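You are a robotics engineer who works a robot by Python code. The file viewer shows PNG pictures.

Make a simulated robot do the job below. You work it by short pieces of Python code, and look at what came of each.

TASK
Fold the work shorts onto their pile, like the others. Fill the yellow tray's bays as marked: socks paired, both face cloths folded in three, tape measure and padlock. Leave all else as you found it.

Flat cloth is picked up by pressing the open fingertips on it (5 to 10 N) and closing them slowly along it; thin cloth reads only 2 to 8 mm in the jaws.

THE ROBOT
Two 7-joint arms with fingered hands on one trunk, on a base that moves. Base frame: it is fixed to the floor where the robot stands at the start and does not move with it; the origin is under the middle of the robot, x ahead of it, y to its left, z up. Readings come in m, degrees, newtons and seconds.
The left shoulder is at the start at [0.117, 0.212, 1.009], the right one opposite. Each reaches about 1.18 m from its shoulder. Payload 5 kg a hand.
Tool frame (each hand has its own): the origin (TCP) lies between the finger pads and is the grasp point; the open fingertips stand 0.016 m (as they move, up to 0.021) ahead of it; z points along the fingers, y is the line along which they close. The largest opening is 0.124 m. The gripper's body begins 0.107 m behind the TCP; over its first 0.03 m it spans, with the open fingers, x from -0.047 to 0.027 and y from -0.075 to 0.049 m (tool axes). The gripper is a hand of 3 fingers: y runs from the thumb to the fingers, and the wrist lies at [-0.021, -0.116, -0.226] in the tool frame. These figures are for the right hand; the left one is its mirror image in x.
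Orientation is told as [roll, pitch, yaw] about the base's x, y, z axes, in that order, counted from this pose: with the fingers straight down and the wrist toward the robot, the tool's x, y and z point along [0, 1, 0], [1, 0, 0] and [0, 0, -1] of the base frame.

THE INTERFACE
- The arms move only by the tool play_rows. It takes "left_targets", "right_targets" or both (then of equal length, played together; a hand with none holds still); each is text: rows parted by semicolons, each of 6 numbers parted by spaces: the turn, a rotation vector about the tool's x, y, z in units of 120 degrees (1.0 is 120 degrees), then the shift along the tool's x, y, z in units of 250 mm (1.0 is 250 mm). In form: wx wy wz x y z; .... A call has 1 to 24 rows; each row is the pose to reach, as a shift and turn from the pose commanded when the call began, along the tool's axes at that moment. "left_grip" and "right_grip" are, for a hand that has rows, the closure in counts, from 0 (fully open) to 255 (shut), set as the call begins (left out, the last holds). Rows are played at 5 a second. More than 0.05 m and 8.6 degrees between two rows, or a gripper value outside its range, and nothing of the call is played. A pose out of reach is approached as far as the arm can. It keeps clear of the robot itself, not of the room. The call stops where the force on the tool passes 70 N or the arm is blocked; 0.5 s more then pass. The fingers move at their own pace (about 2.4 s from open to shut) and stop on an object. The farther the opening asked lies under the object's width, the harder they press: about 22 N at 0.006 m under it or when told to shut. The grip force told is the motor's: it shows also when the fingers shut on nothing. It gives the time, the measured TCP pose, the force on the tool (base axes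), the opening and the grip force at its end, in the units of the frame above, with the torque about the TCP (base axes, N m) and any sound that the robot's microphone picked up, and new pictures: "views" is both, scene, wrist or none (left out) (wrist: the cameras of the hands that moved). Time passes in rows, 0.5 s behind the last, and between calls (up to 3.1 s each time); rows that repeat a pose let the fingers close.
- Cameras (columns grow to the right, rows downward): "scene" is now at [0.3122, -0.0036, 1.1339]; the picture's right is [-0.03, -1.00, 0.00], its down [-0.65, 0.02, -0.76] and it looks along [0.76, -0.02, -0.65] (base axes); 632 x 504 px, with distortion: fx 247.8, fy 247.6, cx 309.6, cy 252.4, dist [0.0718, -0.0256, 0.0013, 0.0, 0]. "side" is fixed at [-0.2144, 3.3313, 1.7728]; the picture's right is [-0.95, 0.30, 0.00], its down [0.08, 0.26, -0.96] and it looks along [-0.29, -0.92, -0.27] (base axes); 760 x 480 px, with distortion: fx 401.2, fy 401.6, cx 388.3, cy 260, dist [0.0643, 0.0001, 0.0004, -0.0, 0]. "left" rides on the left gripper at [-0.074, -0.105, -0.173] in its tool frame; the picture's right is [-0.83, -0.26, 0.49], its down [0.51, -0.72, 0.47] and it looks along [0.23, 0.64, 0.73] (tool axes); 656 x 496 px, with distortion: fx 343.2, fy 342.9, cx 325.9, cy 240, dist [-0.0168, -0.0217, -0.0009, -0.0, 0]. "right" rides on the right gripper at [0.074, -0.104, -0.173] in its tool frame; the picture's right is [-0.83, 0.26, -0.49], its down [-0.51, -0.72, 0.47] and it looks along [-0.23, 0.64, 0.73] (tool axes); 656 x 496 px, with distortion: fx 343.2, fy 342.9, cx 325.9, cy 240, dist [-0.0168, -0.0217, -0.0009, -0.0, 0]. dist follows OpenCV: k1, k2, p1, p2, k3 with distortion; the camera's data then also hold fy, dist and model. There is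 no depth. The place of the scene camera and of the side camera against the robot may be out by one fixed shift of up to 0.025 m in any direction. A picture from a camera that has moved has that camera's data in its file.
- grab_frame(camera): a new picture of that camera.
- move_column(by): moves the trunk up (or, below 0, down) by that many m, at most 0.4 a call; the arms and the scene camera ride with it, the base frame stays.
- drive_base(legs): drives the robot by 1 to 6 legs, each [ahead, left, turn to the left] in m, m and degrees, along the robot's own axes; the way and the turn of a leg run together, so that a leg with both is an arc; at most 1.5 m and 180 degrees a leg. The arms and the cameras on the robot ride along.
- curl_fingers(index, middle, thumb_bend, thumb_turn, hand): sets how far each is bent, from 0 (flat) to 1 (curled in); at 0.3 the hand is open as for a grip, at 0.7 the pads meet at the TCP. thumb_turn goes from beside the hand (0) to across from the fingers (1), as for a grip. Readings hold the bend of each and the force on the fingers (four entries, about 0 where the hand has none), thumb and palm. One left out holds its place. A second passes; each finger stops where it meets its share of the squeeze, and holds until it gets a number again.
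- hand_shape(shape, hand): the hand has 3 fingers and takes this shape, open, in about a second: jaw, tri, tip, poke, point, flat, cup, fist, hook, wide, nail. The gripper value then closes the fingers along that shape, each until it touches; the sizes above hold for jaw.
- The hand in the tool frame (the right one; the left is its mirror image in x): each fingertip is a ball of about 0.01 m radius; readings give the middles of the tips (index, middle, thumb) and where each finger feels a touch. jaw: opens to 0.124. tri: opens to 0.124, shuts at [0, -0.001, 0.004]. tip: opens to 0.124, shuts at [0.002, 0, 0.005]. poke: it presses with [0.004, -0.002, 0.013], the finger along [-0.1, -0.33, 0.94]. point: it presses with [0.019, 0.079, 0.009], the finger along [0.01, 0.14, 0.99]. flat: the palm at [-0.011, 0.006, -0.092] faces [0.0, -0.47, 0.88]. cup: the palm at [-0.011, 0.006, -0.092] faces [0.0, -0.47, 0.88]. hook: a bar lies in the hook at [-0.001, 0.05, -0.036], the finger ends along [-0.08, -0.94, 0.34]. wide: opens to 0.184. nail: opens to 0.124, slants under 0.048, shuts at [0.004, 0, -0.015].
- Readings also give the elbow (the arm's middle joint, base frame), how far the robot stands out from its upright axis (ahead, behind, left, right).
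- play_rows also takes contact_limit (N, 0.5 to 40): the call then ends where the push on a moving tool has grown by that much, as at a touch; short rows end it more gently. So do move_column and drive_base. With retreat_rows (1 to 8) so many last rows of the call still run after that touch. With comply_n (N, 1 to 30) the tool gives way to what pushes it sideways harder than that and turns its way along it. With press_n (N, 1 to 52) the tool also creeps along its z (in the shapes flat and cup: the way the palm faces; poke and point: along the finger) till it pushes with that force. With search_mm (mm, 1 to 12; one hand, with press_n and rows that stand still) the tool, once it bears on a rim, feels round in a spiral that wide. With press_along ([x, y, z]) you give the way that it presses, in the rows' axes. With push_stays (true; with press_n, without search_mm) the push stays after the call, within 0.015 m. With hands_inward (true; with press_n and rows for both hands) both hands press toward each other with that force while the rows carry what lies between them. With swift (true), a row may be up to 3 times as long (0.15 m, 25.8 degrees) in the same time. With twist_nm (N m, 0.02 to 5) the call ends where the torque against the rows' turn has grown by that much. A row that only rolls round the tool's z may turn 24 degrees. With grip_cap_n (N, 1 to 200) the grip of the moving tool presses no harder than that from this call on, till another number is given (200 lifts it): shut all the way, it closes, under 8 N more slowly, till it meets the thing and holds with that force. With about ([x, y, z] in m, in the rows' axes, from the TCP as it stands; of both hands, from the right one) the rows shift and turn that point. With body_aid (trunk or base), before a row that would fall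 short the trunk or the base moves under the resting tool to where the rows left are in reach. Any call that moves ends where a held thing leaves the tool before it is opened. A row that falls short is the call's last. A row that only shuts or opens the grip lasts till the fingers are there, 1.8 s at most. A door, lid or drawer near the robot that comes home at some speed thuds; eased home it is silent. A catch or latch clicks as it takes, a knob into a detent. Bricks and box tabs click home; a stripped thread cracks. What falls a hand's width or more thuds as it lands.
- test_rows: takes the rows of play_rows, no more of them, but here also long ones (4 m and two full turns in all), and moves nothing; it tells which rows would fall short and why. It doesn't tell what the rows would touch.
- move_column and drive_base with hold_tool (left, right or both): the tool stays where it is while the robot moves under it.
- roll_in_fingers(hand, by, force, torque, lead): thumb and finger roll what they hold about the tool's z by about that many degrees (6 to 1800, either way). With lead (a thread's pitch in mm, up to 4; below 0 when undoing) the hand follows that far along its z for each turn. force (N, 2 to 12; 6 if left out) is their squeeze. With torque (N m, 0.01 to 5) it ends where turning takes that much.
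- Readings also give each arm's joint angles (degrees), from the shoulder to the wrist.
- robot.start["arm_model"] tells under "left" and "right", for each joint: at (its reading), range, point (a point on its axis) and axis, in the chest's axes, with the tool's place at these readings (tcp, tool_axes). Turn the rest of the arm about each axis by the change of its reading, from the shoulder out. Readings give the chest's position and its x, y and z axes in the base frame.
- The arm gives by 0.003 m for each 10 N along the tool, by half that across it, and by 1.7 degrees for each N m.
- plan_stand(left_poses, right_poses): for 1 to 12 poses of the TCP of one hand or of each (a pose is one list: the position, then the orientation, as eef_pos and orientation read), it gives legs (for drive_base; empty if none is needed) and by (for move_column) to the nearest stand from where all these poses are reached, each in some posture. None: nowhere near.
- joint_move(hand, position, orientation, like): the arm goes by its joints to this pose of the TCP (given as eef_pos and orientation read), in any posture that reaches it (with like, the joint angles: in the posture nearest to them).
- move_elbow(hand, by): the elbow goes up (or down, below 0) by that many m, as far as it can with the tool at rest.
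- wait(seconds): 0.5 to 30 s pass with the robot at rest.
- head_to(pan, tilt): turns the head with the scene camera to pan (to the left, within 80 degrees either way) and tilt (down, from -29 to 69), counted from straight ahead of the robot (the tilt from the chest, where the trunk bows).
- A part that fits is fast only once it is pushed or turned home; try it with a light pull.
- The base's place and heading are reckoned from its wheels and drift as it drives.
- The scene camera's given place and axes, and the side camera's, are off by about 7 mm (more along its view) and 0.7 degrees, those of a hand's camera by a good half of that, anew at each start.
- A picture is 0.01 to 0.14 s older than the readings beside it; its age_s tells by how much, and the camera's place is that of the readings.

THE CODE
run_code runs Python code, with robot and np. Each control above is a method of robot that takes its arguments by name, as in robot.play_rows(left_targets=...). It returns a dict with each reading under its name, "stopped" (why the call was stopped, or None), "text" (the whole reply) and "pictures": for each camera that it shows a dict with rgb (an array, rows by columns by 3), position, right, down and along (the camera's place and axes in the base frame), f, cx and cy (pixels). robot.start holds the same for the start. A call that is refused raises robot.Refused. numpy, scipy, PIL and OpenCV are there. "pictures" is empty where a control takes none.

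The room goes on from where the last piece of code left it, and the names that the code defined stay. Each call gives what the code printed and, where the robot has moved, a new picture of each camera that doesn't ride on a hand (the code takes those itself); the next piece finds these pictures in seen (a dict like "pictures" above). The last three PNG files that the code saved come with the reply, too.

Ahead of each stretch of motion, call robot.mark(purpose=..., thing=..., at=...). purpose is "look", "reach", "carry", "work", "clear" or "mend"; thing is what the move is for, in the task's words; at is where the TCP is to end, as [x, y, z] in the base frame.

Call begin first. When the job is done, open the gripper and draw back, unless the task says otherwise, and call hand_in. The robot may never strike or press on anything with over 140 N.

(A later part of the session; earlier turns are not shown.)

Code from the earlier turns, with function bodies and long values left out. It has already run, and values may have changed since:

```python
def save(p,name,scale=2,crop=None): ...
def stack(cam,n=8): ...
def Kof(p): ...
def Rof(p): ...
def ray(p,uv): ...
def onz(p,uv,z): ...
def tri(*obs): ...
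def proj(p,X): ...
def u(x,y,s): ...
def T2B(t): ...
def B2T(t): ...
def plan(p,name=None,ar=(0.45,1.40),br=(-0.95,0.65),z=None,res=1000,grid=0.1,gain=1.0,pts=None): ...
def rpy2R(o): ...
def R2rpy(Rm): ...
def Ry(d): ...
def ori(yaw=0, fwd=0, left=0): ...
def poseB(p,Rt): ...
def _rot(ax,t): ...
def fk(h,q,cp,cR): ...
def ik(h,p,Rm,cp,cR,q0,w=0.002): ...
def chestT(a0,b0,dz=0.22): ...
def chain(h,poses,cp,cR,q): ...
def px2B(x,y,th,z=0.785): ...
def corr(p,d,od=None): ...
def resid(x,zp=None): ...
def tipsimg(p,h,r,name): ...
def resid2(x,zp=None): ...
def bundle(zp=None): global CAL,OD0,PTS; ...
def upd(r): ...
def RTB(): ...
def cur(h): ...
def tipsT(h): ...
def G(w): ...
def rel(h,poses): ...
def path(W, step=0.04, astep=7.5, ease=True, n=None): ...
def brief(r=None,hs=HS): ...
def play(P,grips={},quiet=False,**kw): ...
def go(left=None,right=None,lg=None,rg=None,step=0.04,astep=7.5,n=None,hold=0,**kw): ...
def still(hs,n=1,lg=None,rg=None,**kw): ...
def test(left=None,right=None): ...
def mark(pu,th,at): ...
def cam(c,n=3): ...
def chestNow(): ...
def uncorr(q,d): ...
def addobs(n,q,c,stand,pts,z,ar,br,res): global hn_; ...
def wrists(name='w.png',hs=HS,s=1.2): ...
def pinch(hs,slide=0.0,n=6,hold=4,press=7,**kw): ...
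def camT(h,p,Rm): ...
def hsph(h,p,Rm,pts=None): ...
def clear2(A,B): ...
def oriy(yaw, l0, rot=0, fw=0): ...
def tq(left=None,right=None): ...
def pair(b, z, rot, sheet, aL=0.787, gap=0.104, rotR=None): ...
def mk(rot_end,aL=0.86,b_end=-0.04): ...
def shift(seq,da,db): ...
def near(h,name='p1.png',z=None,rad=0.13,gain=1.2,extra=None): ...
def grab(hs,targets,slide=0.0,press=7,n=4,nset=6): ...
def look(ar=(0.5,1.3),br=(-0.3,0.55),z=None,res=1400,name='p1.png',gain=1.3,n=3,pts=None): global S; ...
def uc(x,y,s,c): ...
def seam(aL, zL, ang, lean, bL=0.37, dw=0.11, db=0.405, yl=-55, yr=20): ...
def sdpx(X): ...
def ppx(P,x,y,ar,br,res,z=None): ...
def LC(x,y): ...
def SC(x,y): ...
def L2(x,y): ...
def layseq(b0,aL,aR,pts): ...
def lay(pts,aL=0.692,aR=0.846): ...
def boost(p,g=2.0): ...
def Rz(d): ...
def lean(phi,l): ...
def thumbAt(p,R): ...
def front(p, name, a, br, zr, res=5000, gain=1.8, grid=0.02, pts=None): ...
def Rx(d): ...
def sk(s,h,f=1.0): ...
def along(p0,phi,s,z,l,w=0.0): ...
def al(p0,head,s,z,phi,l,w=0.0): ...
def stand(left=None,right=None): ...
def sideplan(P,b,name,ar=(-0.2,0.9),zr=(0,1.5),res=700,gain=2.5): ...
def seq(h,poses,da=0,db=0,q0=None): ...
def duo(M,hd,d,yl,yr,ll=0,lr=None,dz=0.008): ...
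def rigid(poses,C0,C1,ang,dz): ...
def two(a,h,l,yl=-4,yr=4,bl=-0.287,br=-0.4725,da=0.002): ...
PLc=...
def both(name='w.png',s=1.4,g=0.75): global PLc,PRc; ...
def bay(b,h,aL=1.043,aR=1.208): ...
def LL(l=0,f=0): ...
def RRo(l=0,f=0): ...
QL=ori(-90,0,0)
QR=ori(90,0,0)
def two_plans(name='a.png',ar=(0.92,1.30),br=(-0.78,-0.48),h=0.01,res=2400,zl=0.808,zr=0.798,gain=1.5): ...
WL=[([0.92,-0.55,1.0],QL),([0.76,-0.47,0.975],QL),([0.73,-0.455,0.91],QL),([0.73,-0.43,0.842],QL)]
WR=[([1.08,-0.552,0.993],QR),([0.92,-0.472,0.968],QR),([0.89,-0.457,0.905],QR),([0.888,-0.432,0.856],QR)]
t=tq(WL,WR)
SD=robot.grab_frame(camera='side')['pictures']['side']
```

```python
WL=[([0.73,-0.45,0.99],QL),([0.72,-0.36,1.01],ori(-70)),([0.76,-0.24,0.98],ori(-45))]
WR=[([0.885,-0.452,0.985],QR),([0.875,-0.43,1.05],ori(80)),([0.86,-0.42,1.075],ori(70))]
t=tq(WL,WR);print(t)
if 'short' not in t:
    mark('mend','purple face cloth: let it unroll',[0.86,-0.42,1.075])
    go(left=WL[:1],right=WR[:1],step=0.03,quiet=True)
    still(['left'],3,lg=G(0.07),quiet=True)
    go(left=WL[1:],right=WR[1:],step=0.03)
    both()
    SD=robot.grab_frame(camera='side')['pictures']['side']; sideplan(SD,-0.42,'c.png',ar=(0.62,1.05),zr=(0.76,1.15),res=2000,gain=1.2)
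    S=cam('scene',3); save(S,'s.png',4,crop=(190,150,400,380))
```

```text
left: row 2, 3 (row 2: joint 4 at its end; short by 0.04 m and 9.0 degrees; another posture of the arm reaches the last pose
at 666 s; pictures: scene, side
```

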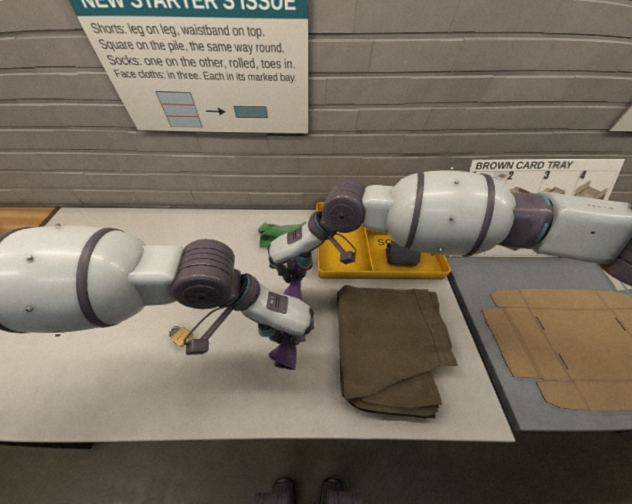

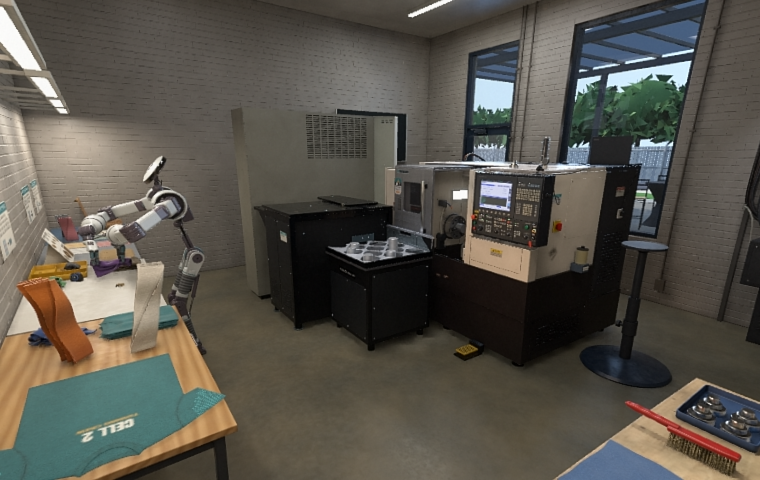

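```python
WL=[([0.74,-0.42,0.95],QL),([0.77,-0.32,0.95],ori(-88)),([0.82,-0.23,0.94],ori(-85))]
WR=[([0.885,-0.455,0.99],QR),([0.875,-0.435,1.05],ori(82)),([0.86,-0.42,1.075],ori(75))]
t=tq(WL,WR);print(t)
if 'short' not in t:
    mark('mend','purple face cloth: let it unroll',[0.86,-0.42,1.075])
    still(['left'],4,lg=G(0.07),quiet=True)
    go(left=WL,right=WR,step=0.03)
    both()
    SD=robot.grab_frame(camera='side')['pictures']['side']; sideplan(SD,-0.42,'c.png',ar=(0.62,1.05),zr=(0.76,1.15),res=2000,gain=1.2)
    S=cam('scene',3); save(S,'s.png',4,crop=(190,150,400,380))
```

```text
every row is in reach
L [ 0.8193 -0.229   0.9403] z [ 0. -0. -1.] y [ 0.09 -1.    0.  ] w 0.0697 gf 0.1 F [ 0.  -0.2  0.1] ff [0.0, 0.0, 0.1, 0.0, 0.1, 0.0] q [ 87  78 -93 122 106 -48 -55] elb [0.51 0.17 1.3 ]
R [ 0.8603 -0.4197  1.0757] z [-0. -0. -1.] y [ 0.26  0.97 -0.  ] w 0.0 gf 21.9 F [ 0.7  0.3 -0.3] ff [0.1, 0.0, 0.0, 0.0, 0.0, 0.0] q [ 98  36 -87 123  76 -56  14] elb [ 0.79 -0.98  1.29]
  > left joints allow a turn about the tool's z of: [130.0, -180.0]
  > right joints allow a turn about the tool's z of: [140.0, -190.0]
at 673 s; pictures: scene, side, w.png, c.png, s.png
```

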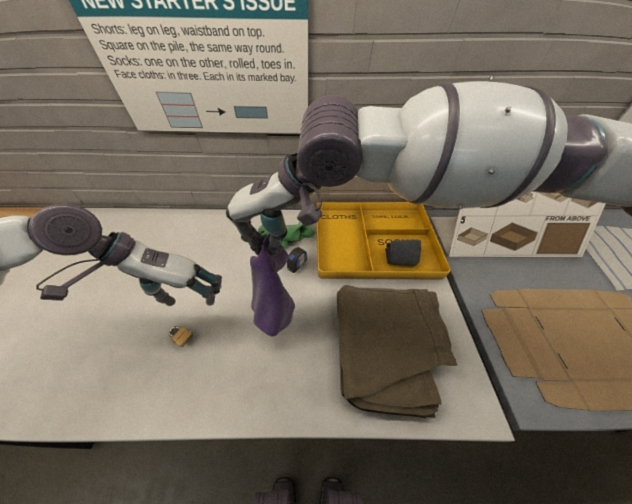

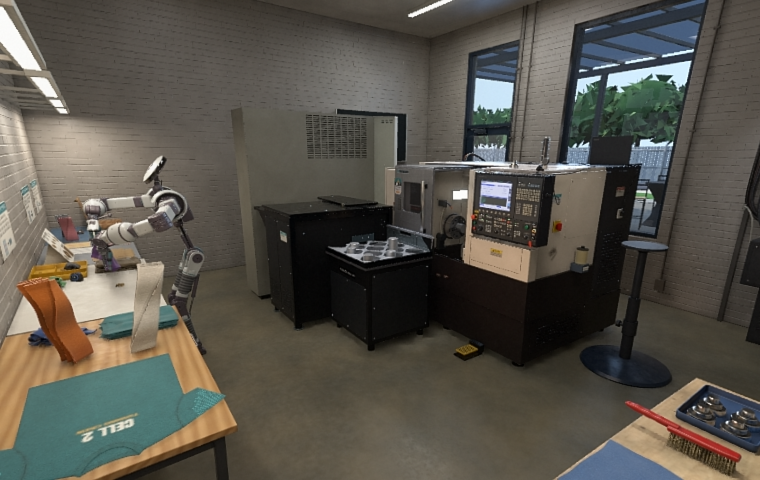

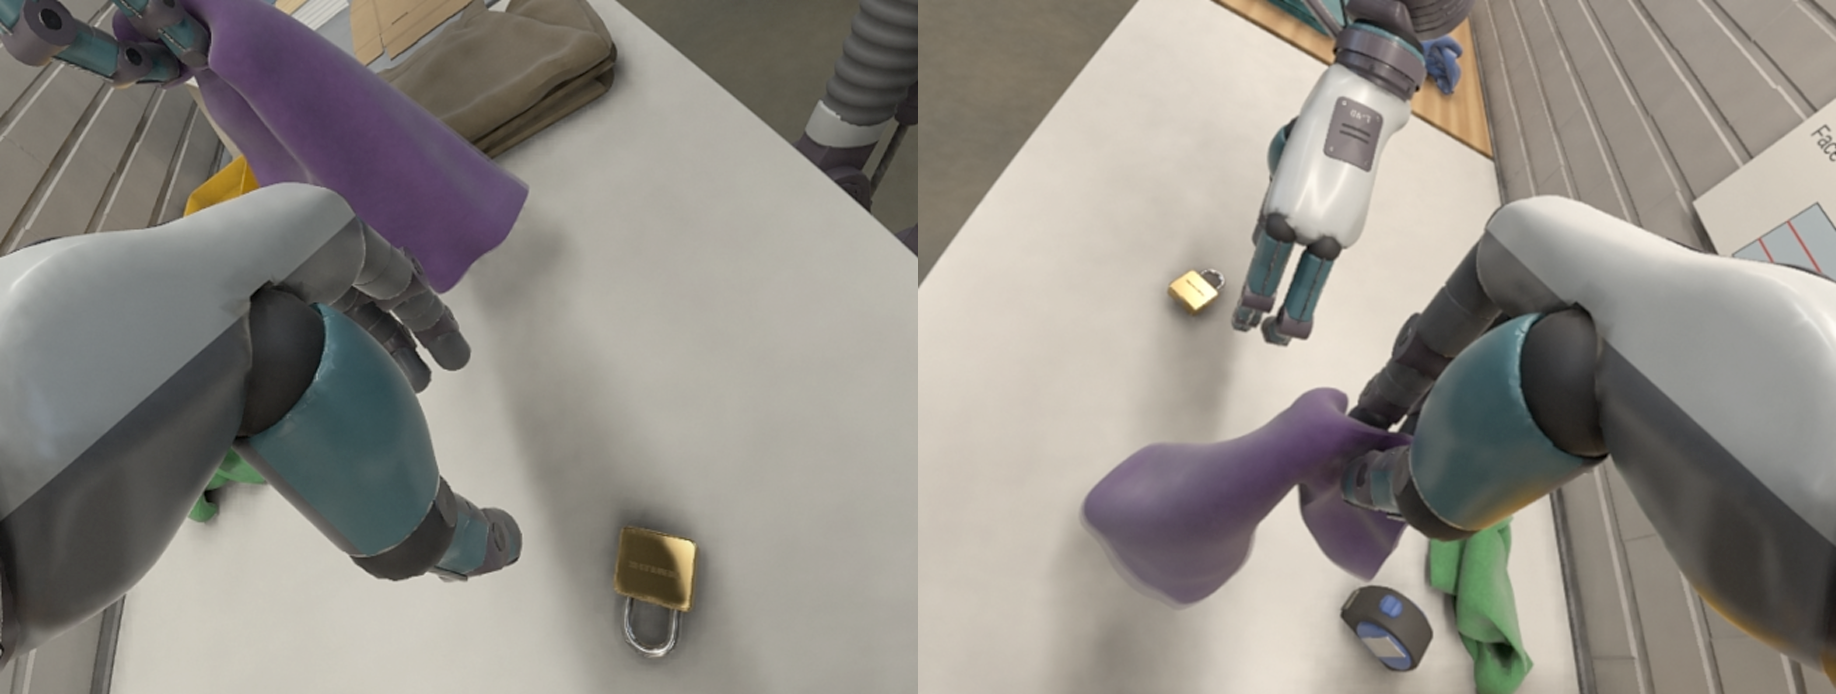

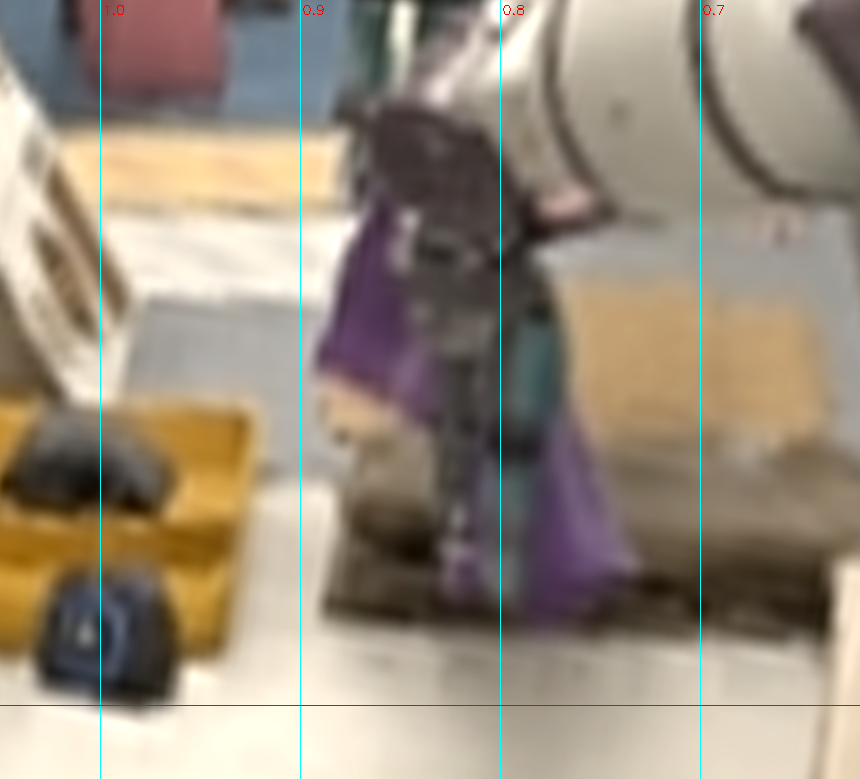

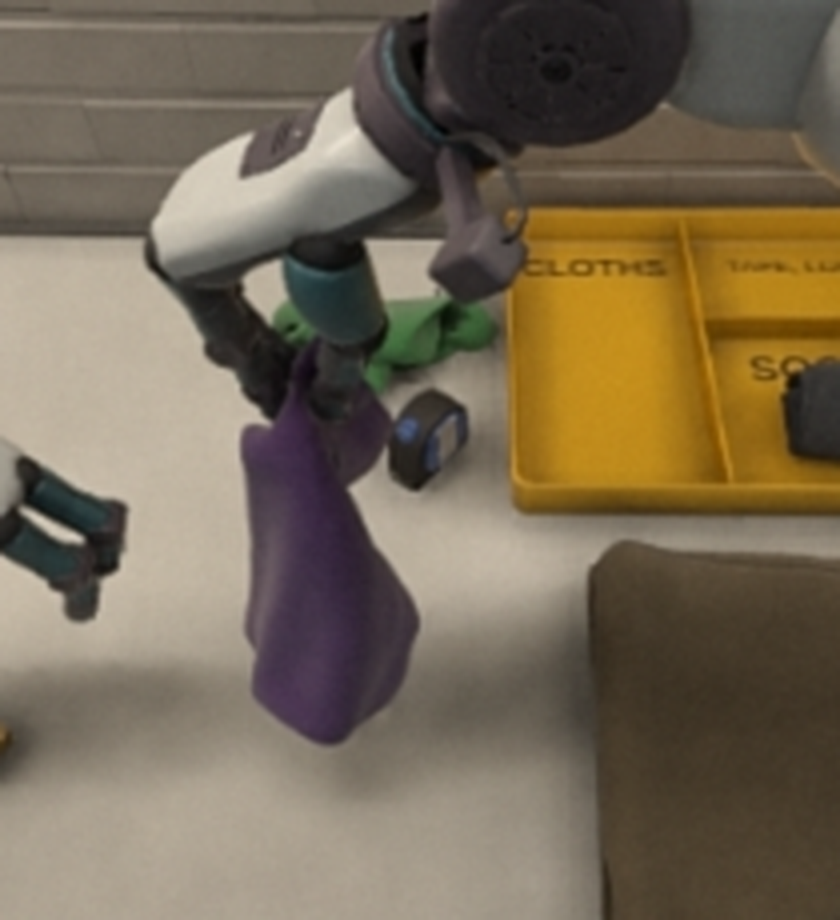

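```python
WL=[([0.86,-0.15,0.95],ori(-70)),([0.90,-0.09,0.95],ori(-55)),([0.90,-0.09,0.95],ori(-55)),([0.895,-0.12,0.94],ori(-50)),([0.89,-0.15,0.93],ori(-45))]
WR=[([0.858,-0.35,1.075],ori(97)),([0.852,-0.265,1.055],ori(120)),([0.85,-0.275,1.015],ori(120)),([0.842,-0.335,0.972],ori(120)),([0.835,-0.395,0.922],ori(120))]
t=tq(WL,WR+[]);print(t)
print(tq(None,WR+[([0.825,-0.48,0.84],ori(120))]))
if 'short' not in t:
    mark('mend','purple face cloth: lay it out open',[0.825,-0.48,0.84])
    go(left=WL,right=WR,step=0.025,astep=6)
    both()
    S=cam('scene',3); save(S,'s.png',4,crop=(170,200,380,400))
```

```text
every row is in reach
every row is in reach
L [ 0.8899 -0.1503  0.9299] z [-0.  0. -1.] y [ 0.71 -0.71 -0.  ] w 0.0697 gf 0.1 F [-0.1  0.3  0.1] ff [0.0, 0.1, 0.1, 0.0, 0.0, 0.1] q [ 84  83 -92 119  83 -35 -11] elb [0.47 0.17 1.3 ]
R [ 0.8344 -0.3949  0.9213] z [ 0.  0. -1.] y [-0.5   0.87  0.  ] w 0.0 gf 22.3 F [ 0.8  0.9 -0.2] ff [0.0, 0.0, 0.0, 0.0, 0.0, 0.0] q [ 86  28 -91 107  98 -59 -49] elb [ 0.8  -0.91  1.19]
  > left joints allow a turn about the tool's z of: [180.0, -150.0]
  > right joints allow a turn about the tool's z of: [180.0, -150.0]
at 679 s; pictures: scene, side, w.png, s.png
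```

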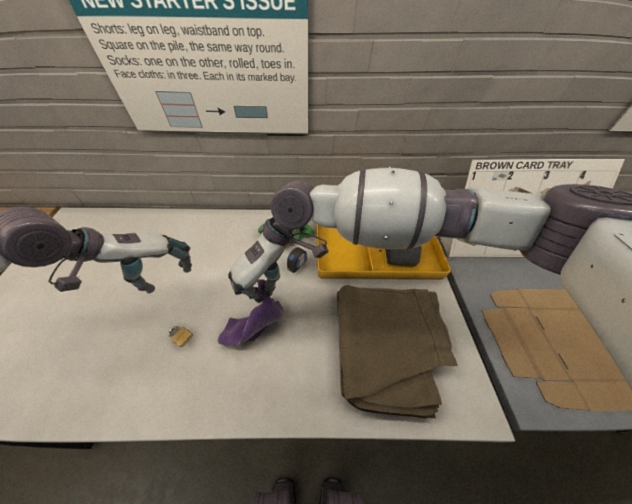

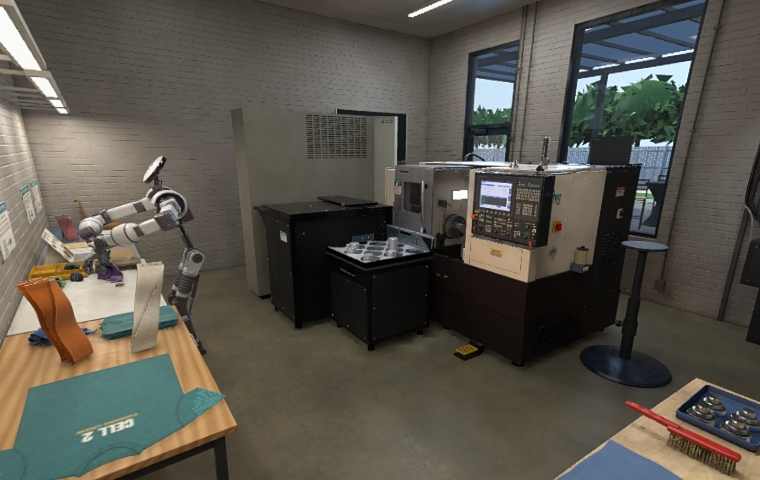

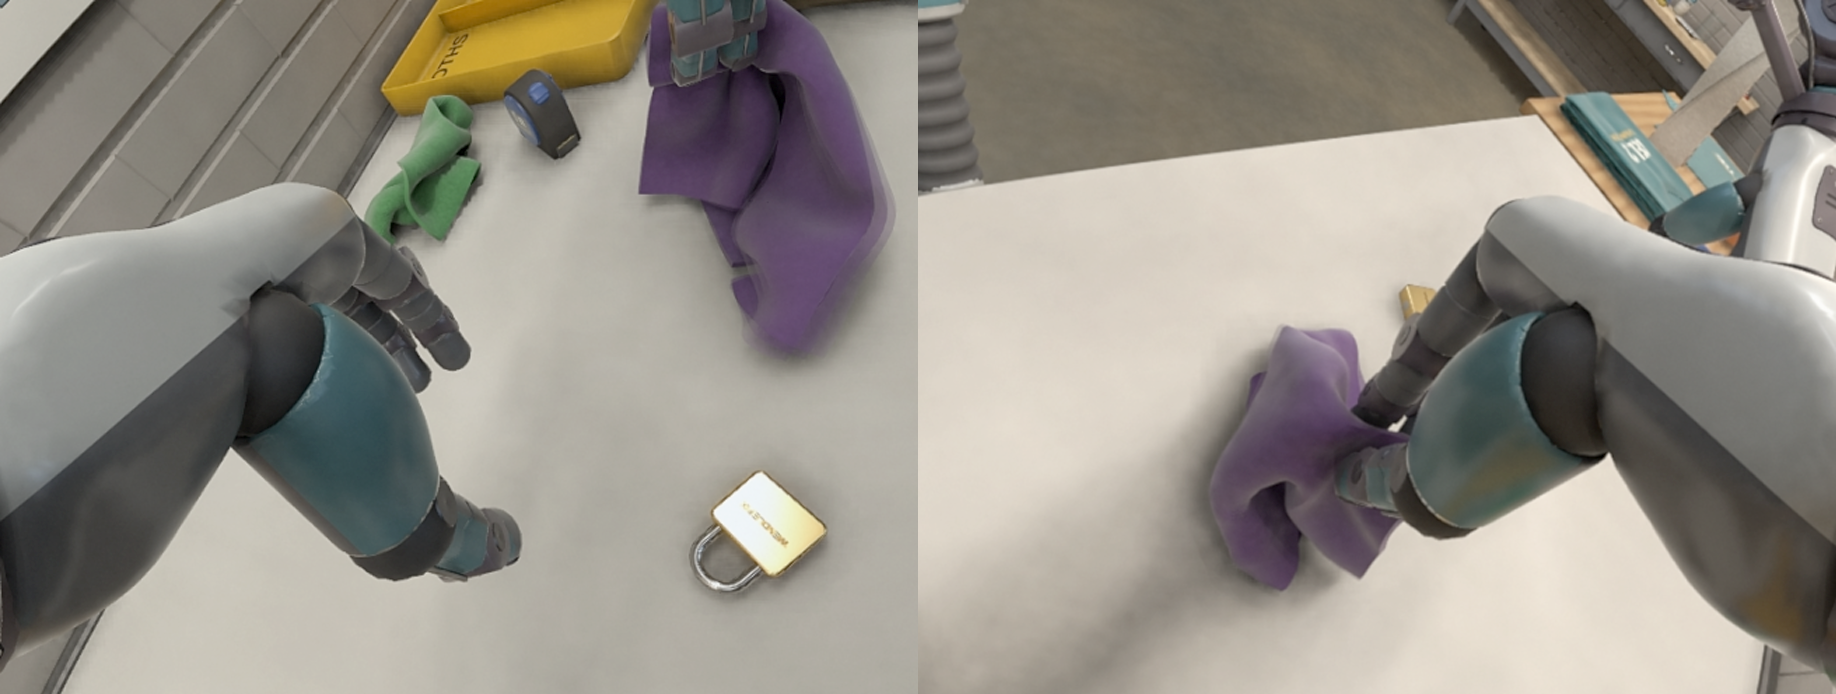

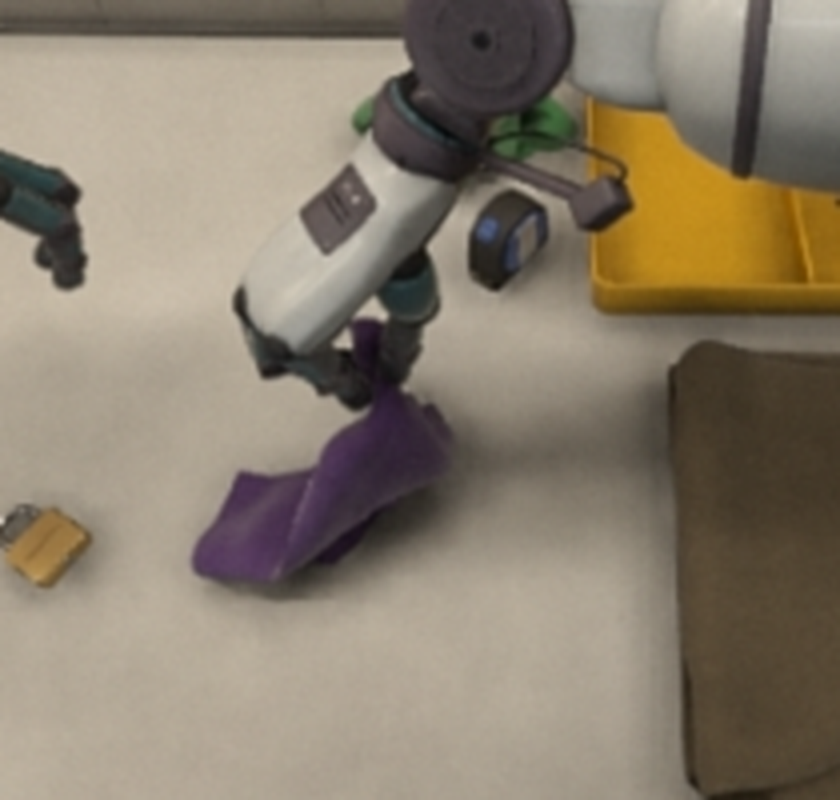

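```python
go(left=[([0.89,-0.17,0.93],ori(-42)),([0.89,-0.19,0.93],ori(-40))],right=[([0.82,-0.45,0.895],ori(112)),([0.80,-0.50,0.85],ori(100))],step=0.02,astep=6)
both()
save(PLc,'b.png',3.5,crop=(380,0,656,260))
look(ar=(0.62,1.0),br=(-0.62,-0.15),res=2400,name='s.png',z=0.805);
```

```text
L [ 0.8906 -0.19    0.9303] z [ 0.01  0.   -1.  ] y [ 0.76 -0.64  0.  ] w 0.0697 gf 0.0 F [-0.  -0.1  0. ] ff [0.0, 0.0, 0.0, 0.0, 0.1, 0.0] q [ 87  81 -95 123  69 -35   8] elb [0.49 0.17 1.3 ]
R [ 0.8008 -0.5     0.8503] z [-0. -0. -1.] y [-0.18  0.98 -0.  ] w 0.0 gf 22.5 F [ 0.7  0.6 -0.4] ff [0.0, 0.1, 0.0, 0.1, 0.0, 0.0] q [ 80  44 -95 118  81 -46 -32] elb [ 0.72 -1.02  1.17]
  > left joints allow a turn about the tool's z of: [190.0, -140.0]
  > right joints allow a turn about the tool's z of: [120.0, -180.0]
at 681 s; pictures: scene, side, w.png, b.png, s.png
```

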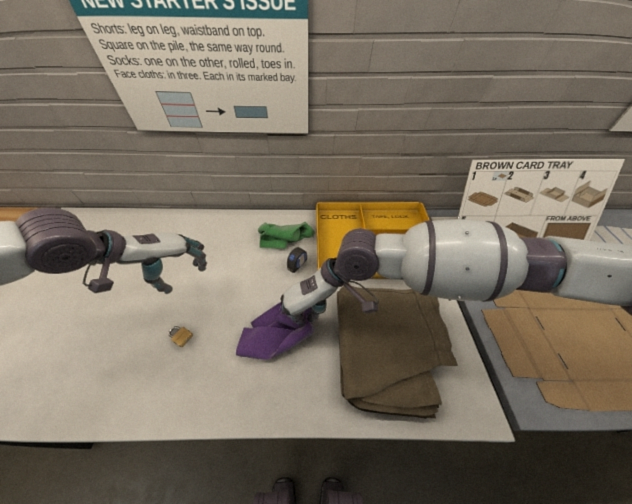

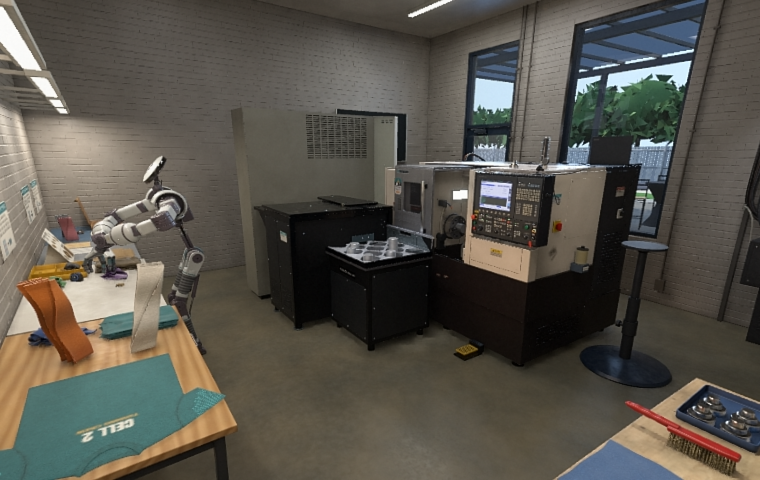

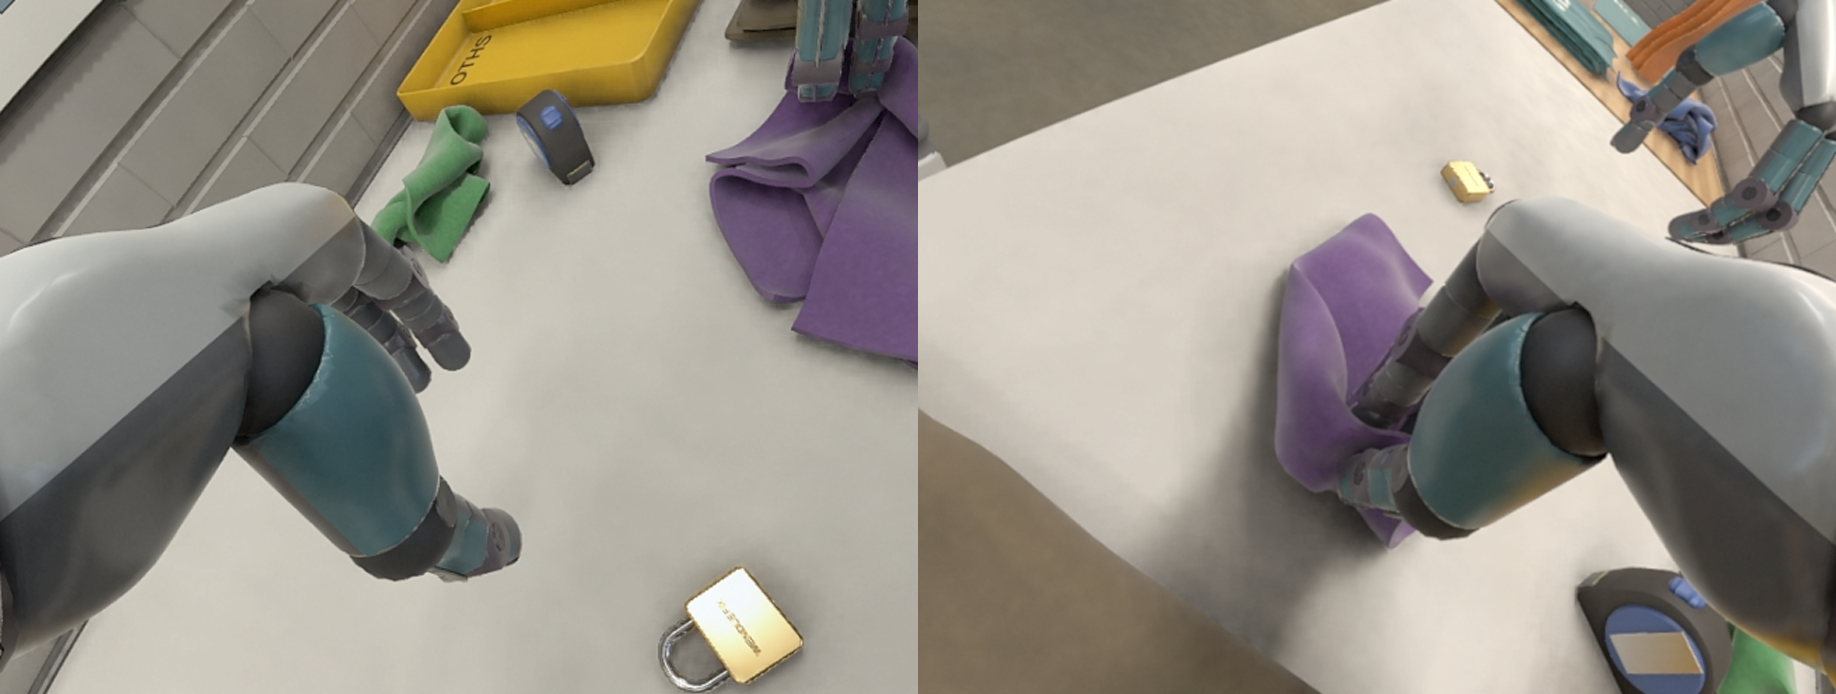

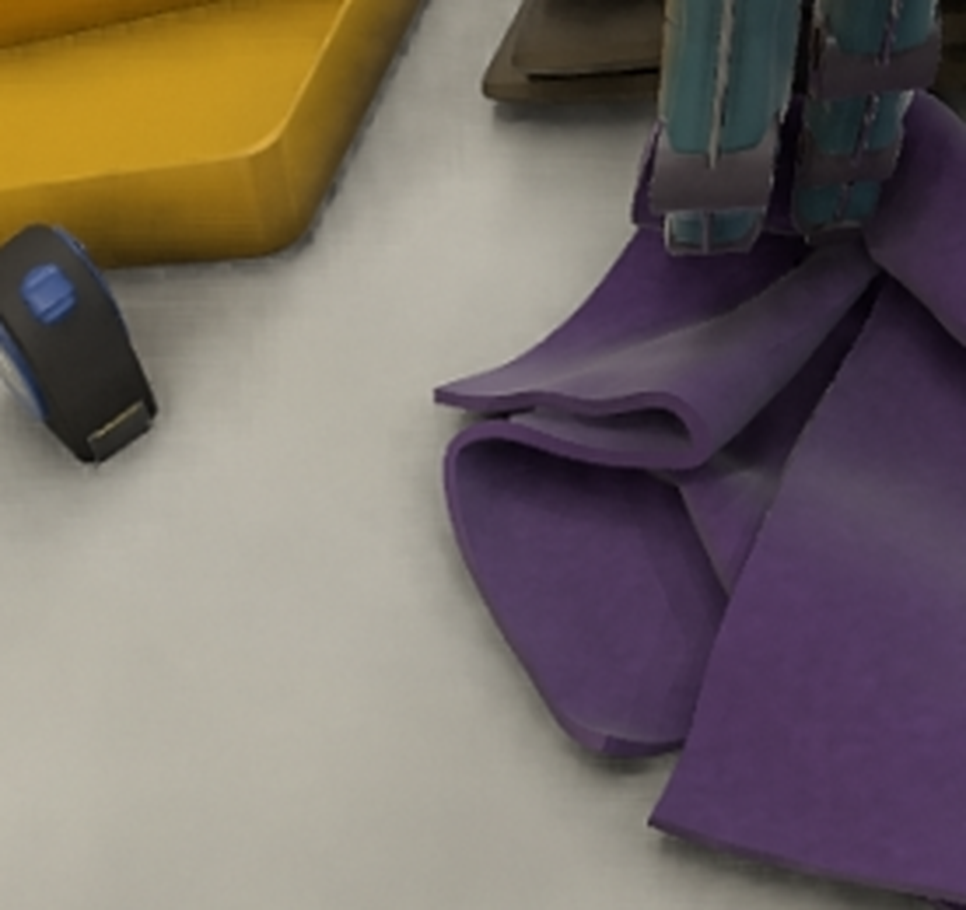

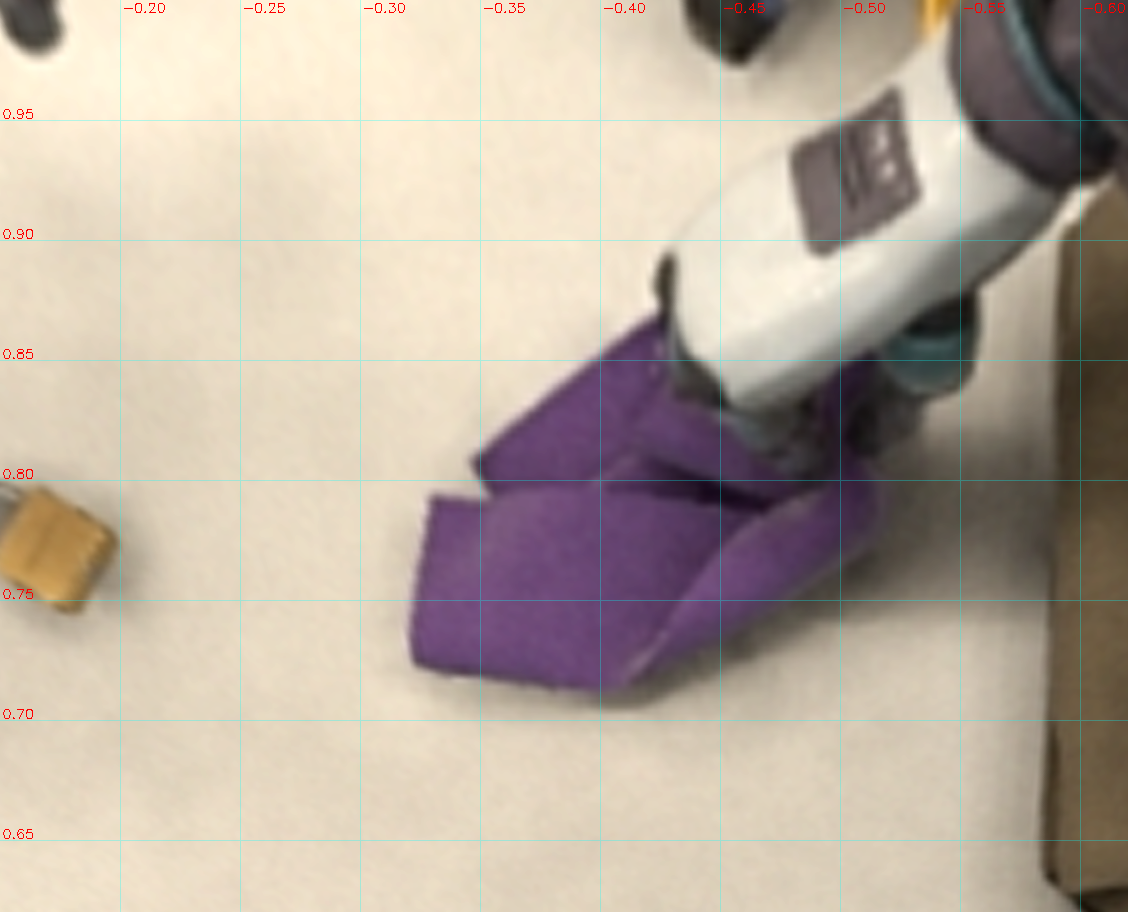

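```python
still(['right'],5,rg=G(0.06),quiet=True)
WL=[([0.87,-0.23,0.925],ori(-45)),([0.83,-0.27,0.915],ori(-50))]
WR=[([0.805,-0.50,0.90],ori(95)),([0.84,-0.51,0.93],ori(60))]
print(tq(WL,WR))
go(left=WL,right=WR,step=0.025,astep=7)
both()
look(ar=(0.62,1.0),br=(-0.62,-0.15),res=2400,name='s.png',z=0.805);
two_plans(ar=(0.66,0.94),br=(-0.58,-0.28),h=0.01,gain=1.1)
```

```text
every row is in reach
L [ 0.8294 -0.2705  0.915 ] z [-0. -0. -1.] y [ 0.64 -0.76  0.  ] w 0.0697 gf 0.1 F [ 0.2 -0.1  0. ] ff [0.0, 0.0, 0.0, 0.0, 0.0, 0.1] q [ 84  78 -95 130  61 -36  11] elb [0.51 0.16 1.28]
R [ 0.8399 -0.5096  0.9303] z [-0.    0.01 -1.  ] y [0.5  0.87 0.  ] w 0.0598 gf 0.0 F [ 0.7  0.2 -0.3] ff [0.1, 0.1, 0.1, 0.1, 0.0, 0.0] q [ 78  48 -86 128  51 -54  25] elb [ 0.69 -1.05  1.18]
  > left joints allow a turn about the tool's z of: [200.0, -140.0]
  > right joints allow a turn about the tool's z of: [80.0, -210.0]
at 685 s; pictures: scene, side, w.png, s.png, a.png
```

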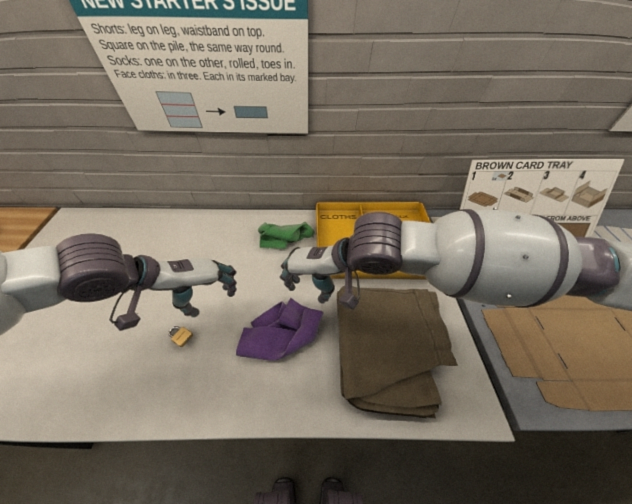

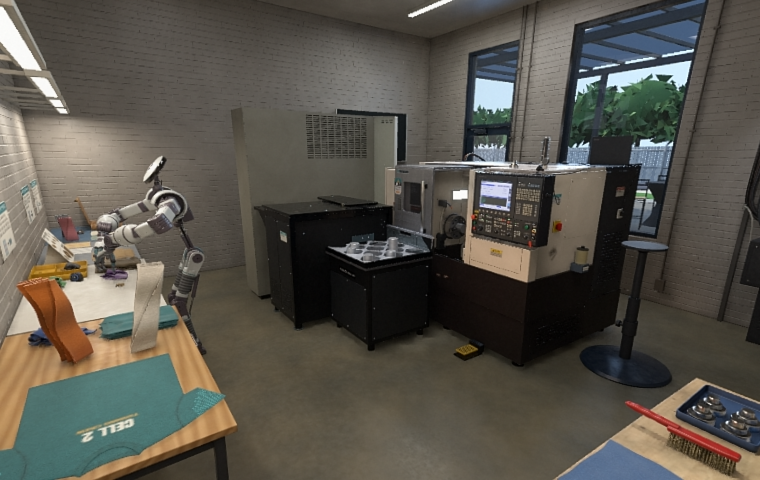

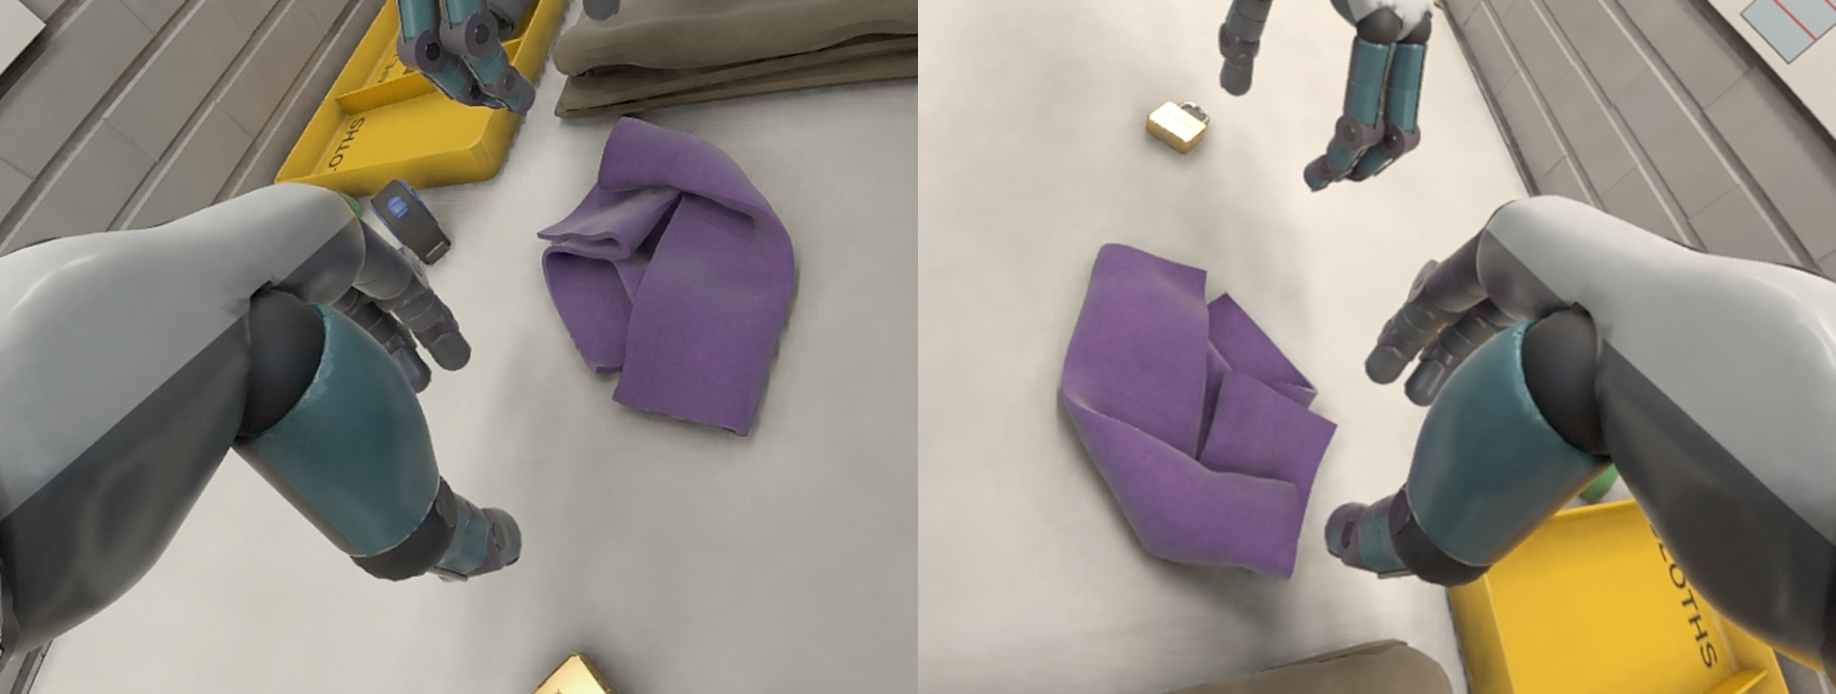

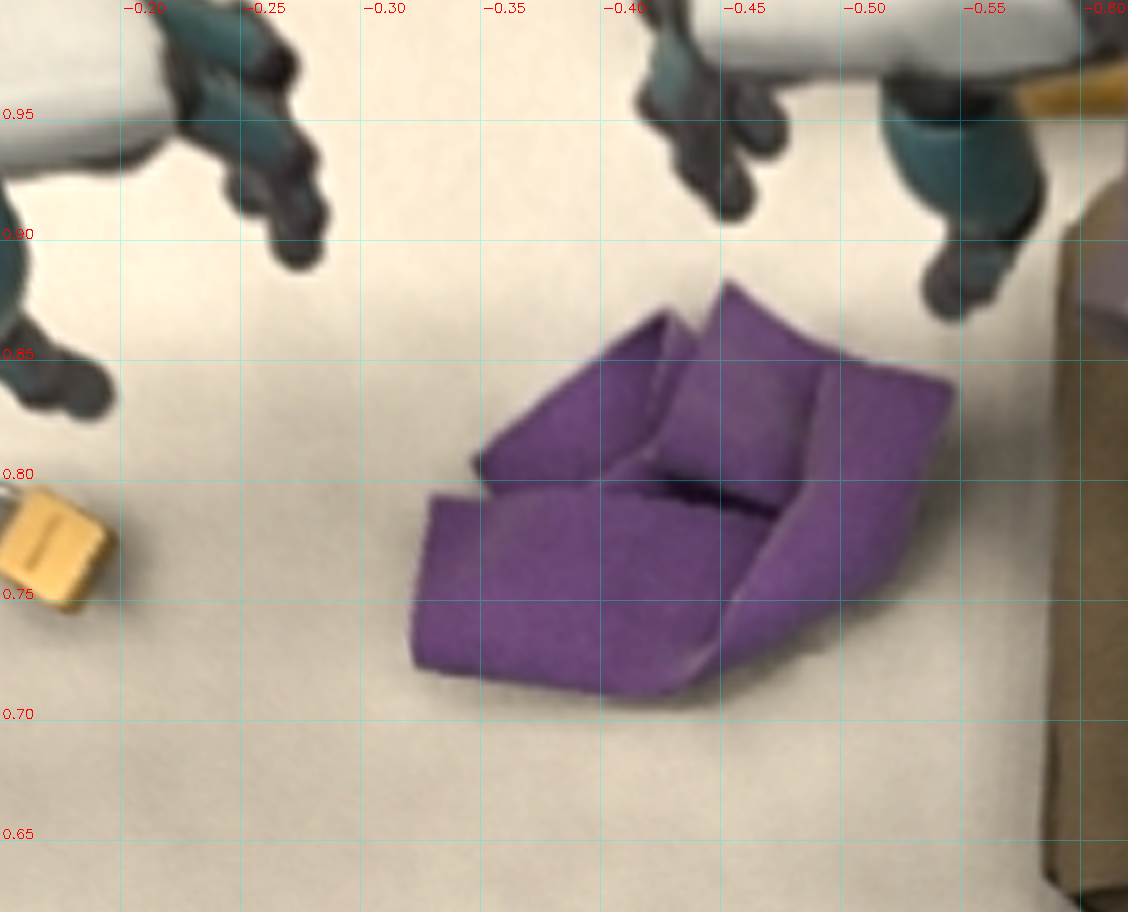

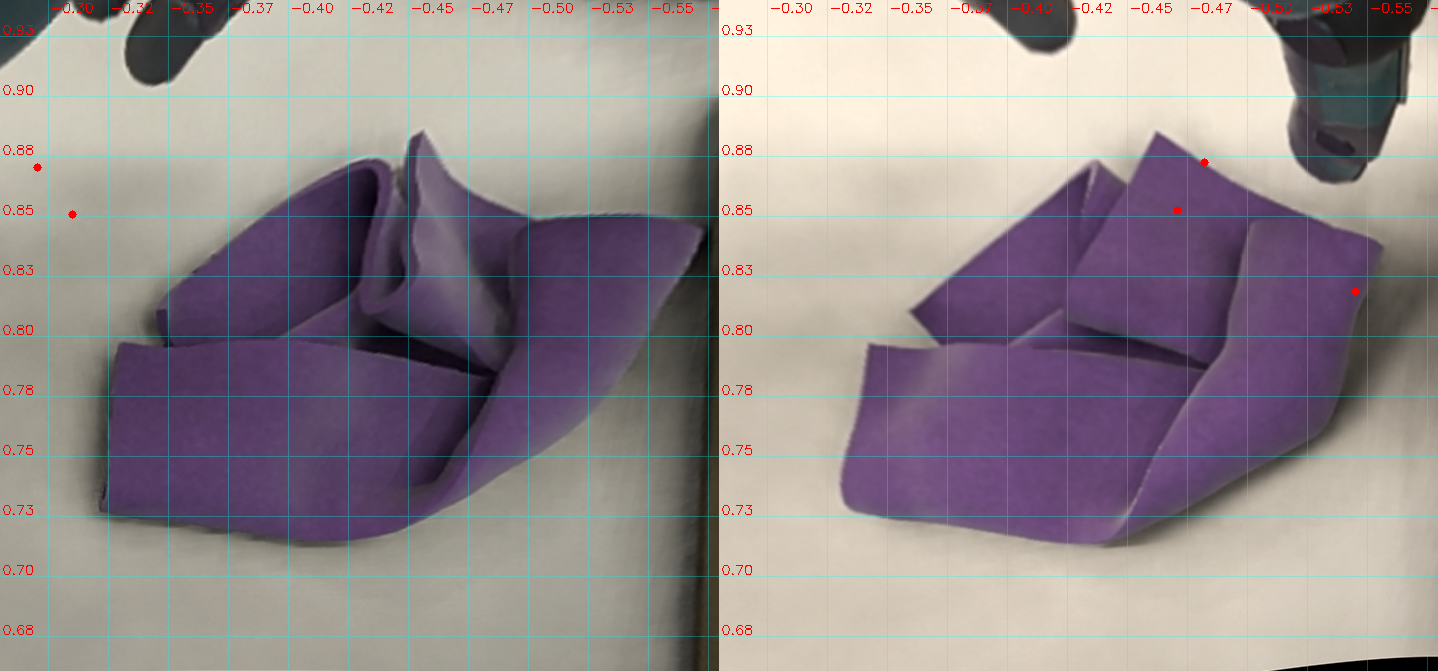

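```python
mark('mend','purple face cloth: take a corner',[0.824,-0.393,0.822])
WL=[([0.826,-0.35,0.885],ori(-52)),([0.823,-0.392,0.845],ori(-52))]
WR=[([0.85,-0.535,0.935],ori(65)),([0.86,-0.56,0.94],ori(70))]
print(tq(WL,WR))
go(left=WL,right=WR,lg=G(0.035),step=0.025)
near('left','p1.png',rad=0.09,z=0.812);
```

```text
every row is in reach
L [ 0.8227 -0.3919  0.8456] z [-0.01 -0.   -1.  ] y [ 0.62 -0.79 -0.  ] w 0.0326 gf 0.1 F [-0.1 -0.2  0. ] ff [0.0, 0.0, 0.0, 0.0, 0.1, 0.0] q [ 76  61 -96 128  40 -41  31] elb [0.61 0.11 1.21]
R [ 0.8601 -0.5603  0.9403] z [ 0.01  0.   -1.  ] y [0.34 0.94 0.  ] w 0.0598 gf 0.2 F [ 0.5  0.3 -0.2] ff [0.0, 0.0, 0.0, 0.0, 0.0, 0.0] q [ 83  54 -87 125  67 -48   3] elb [ 0.67 -1.08  1.22]
  > left joints allow a turn about the tool's z of: [160.0, -90.0]
  > right joints allow a turn about the tool's z of: [140.0, -190.0]
at 687 s; pictures: scene, side, p1.png
```

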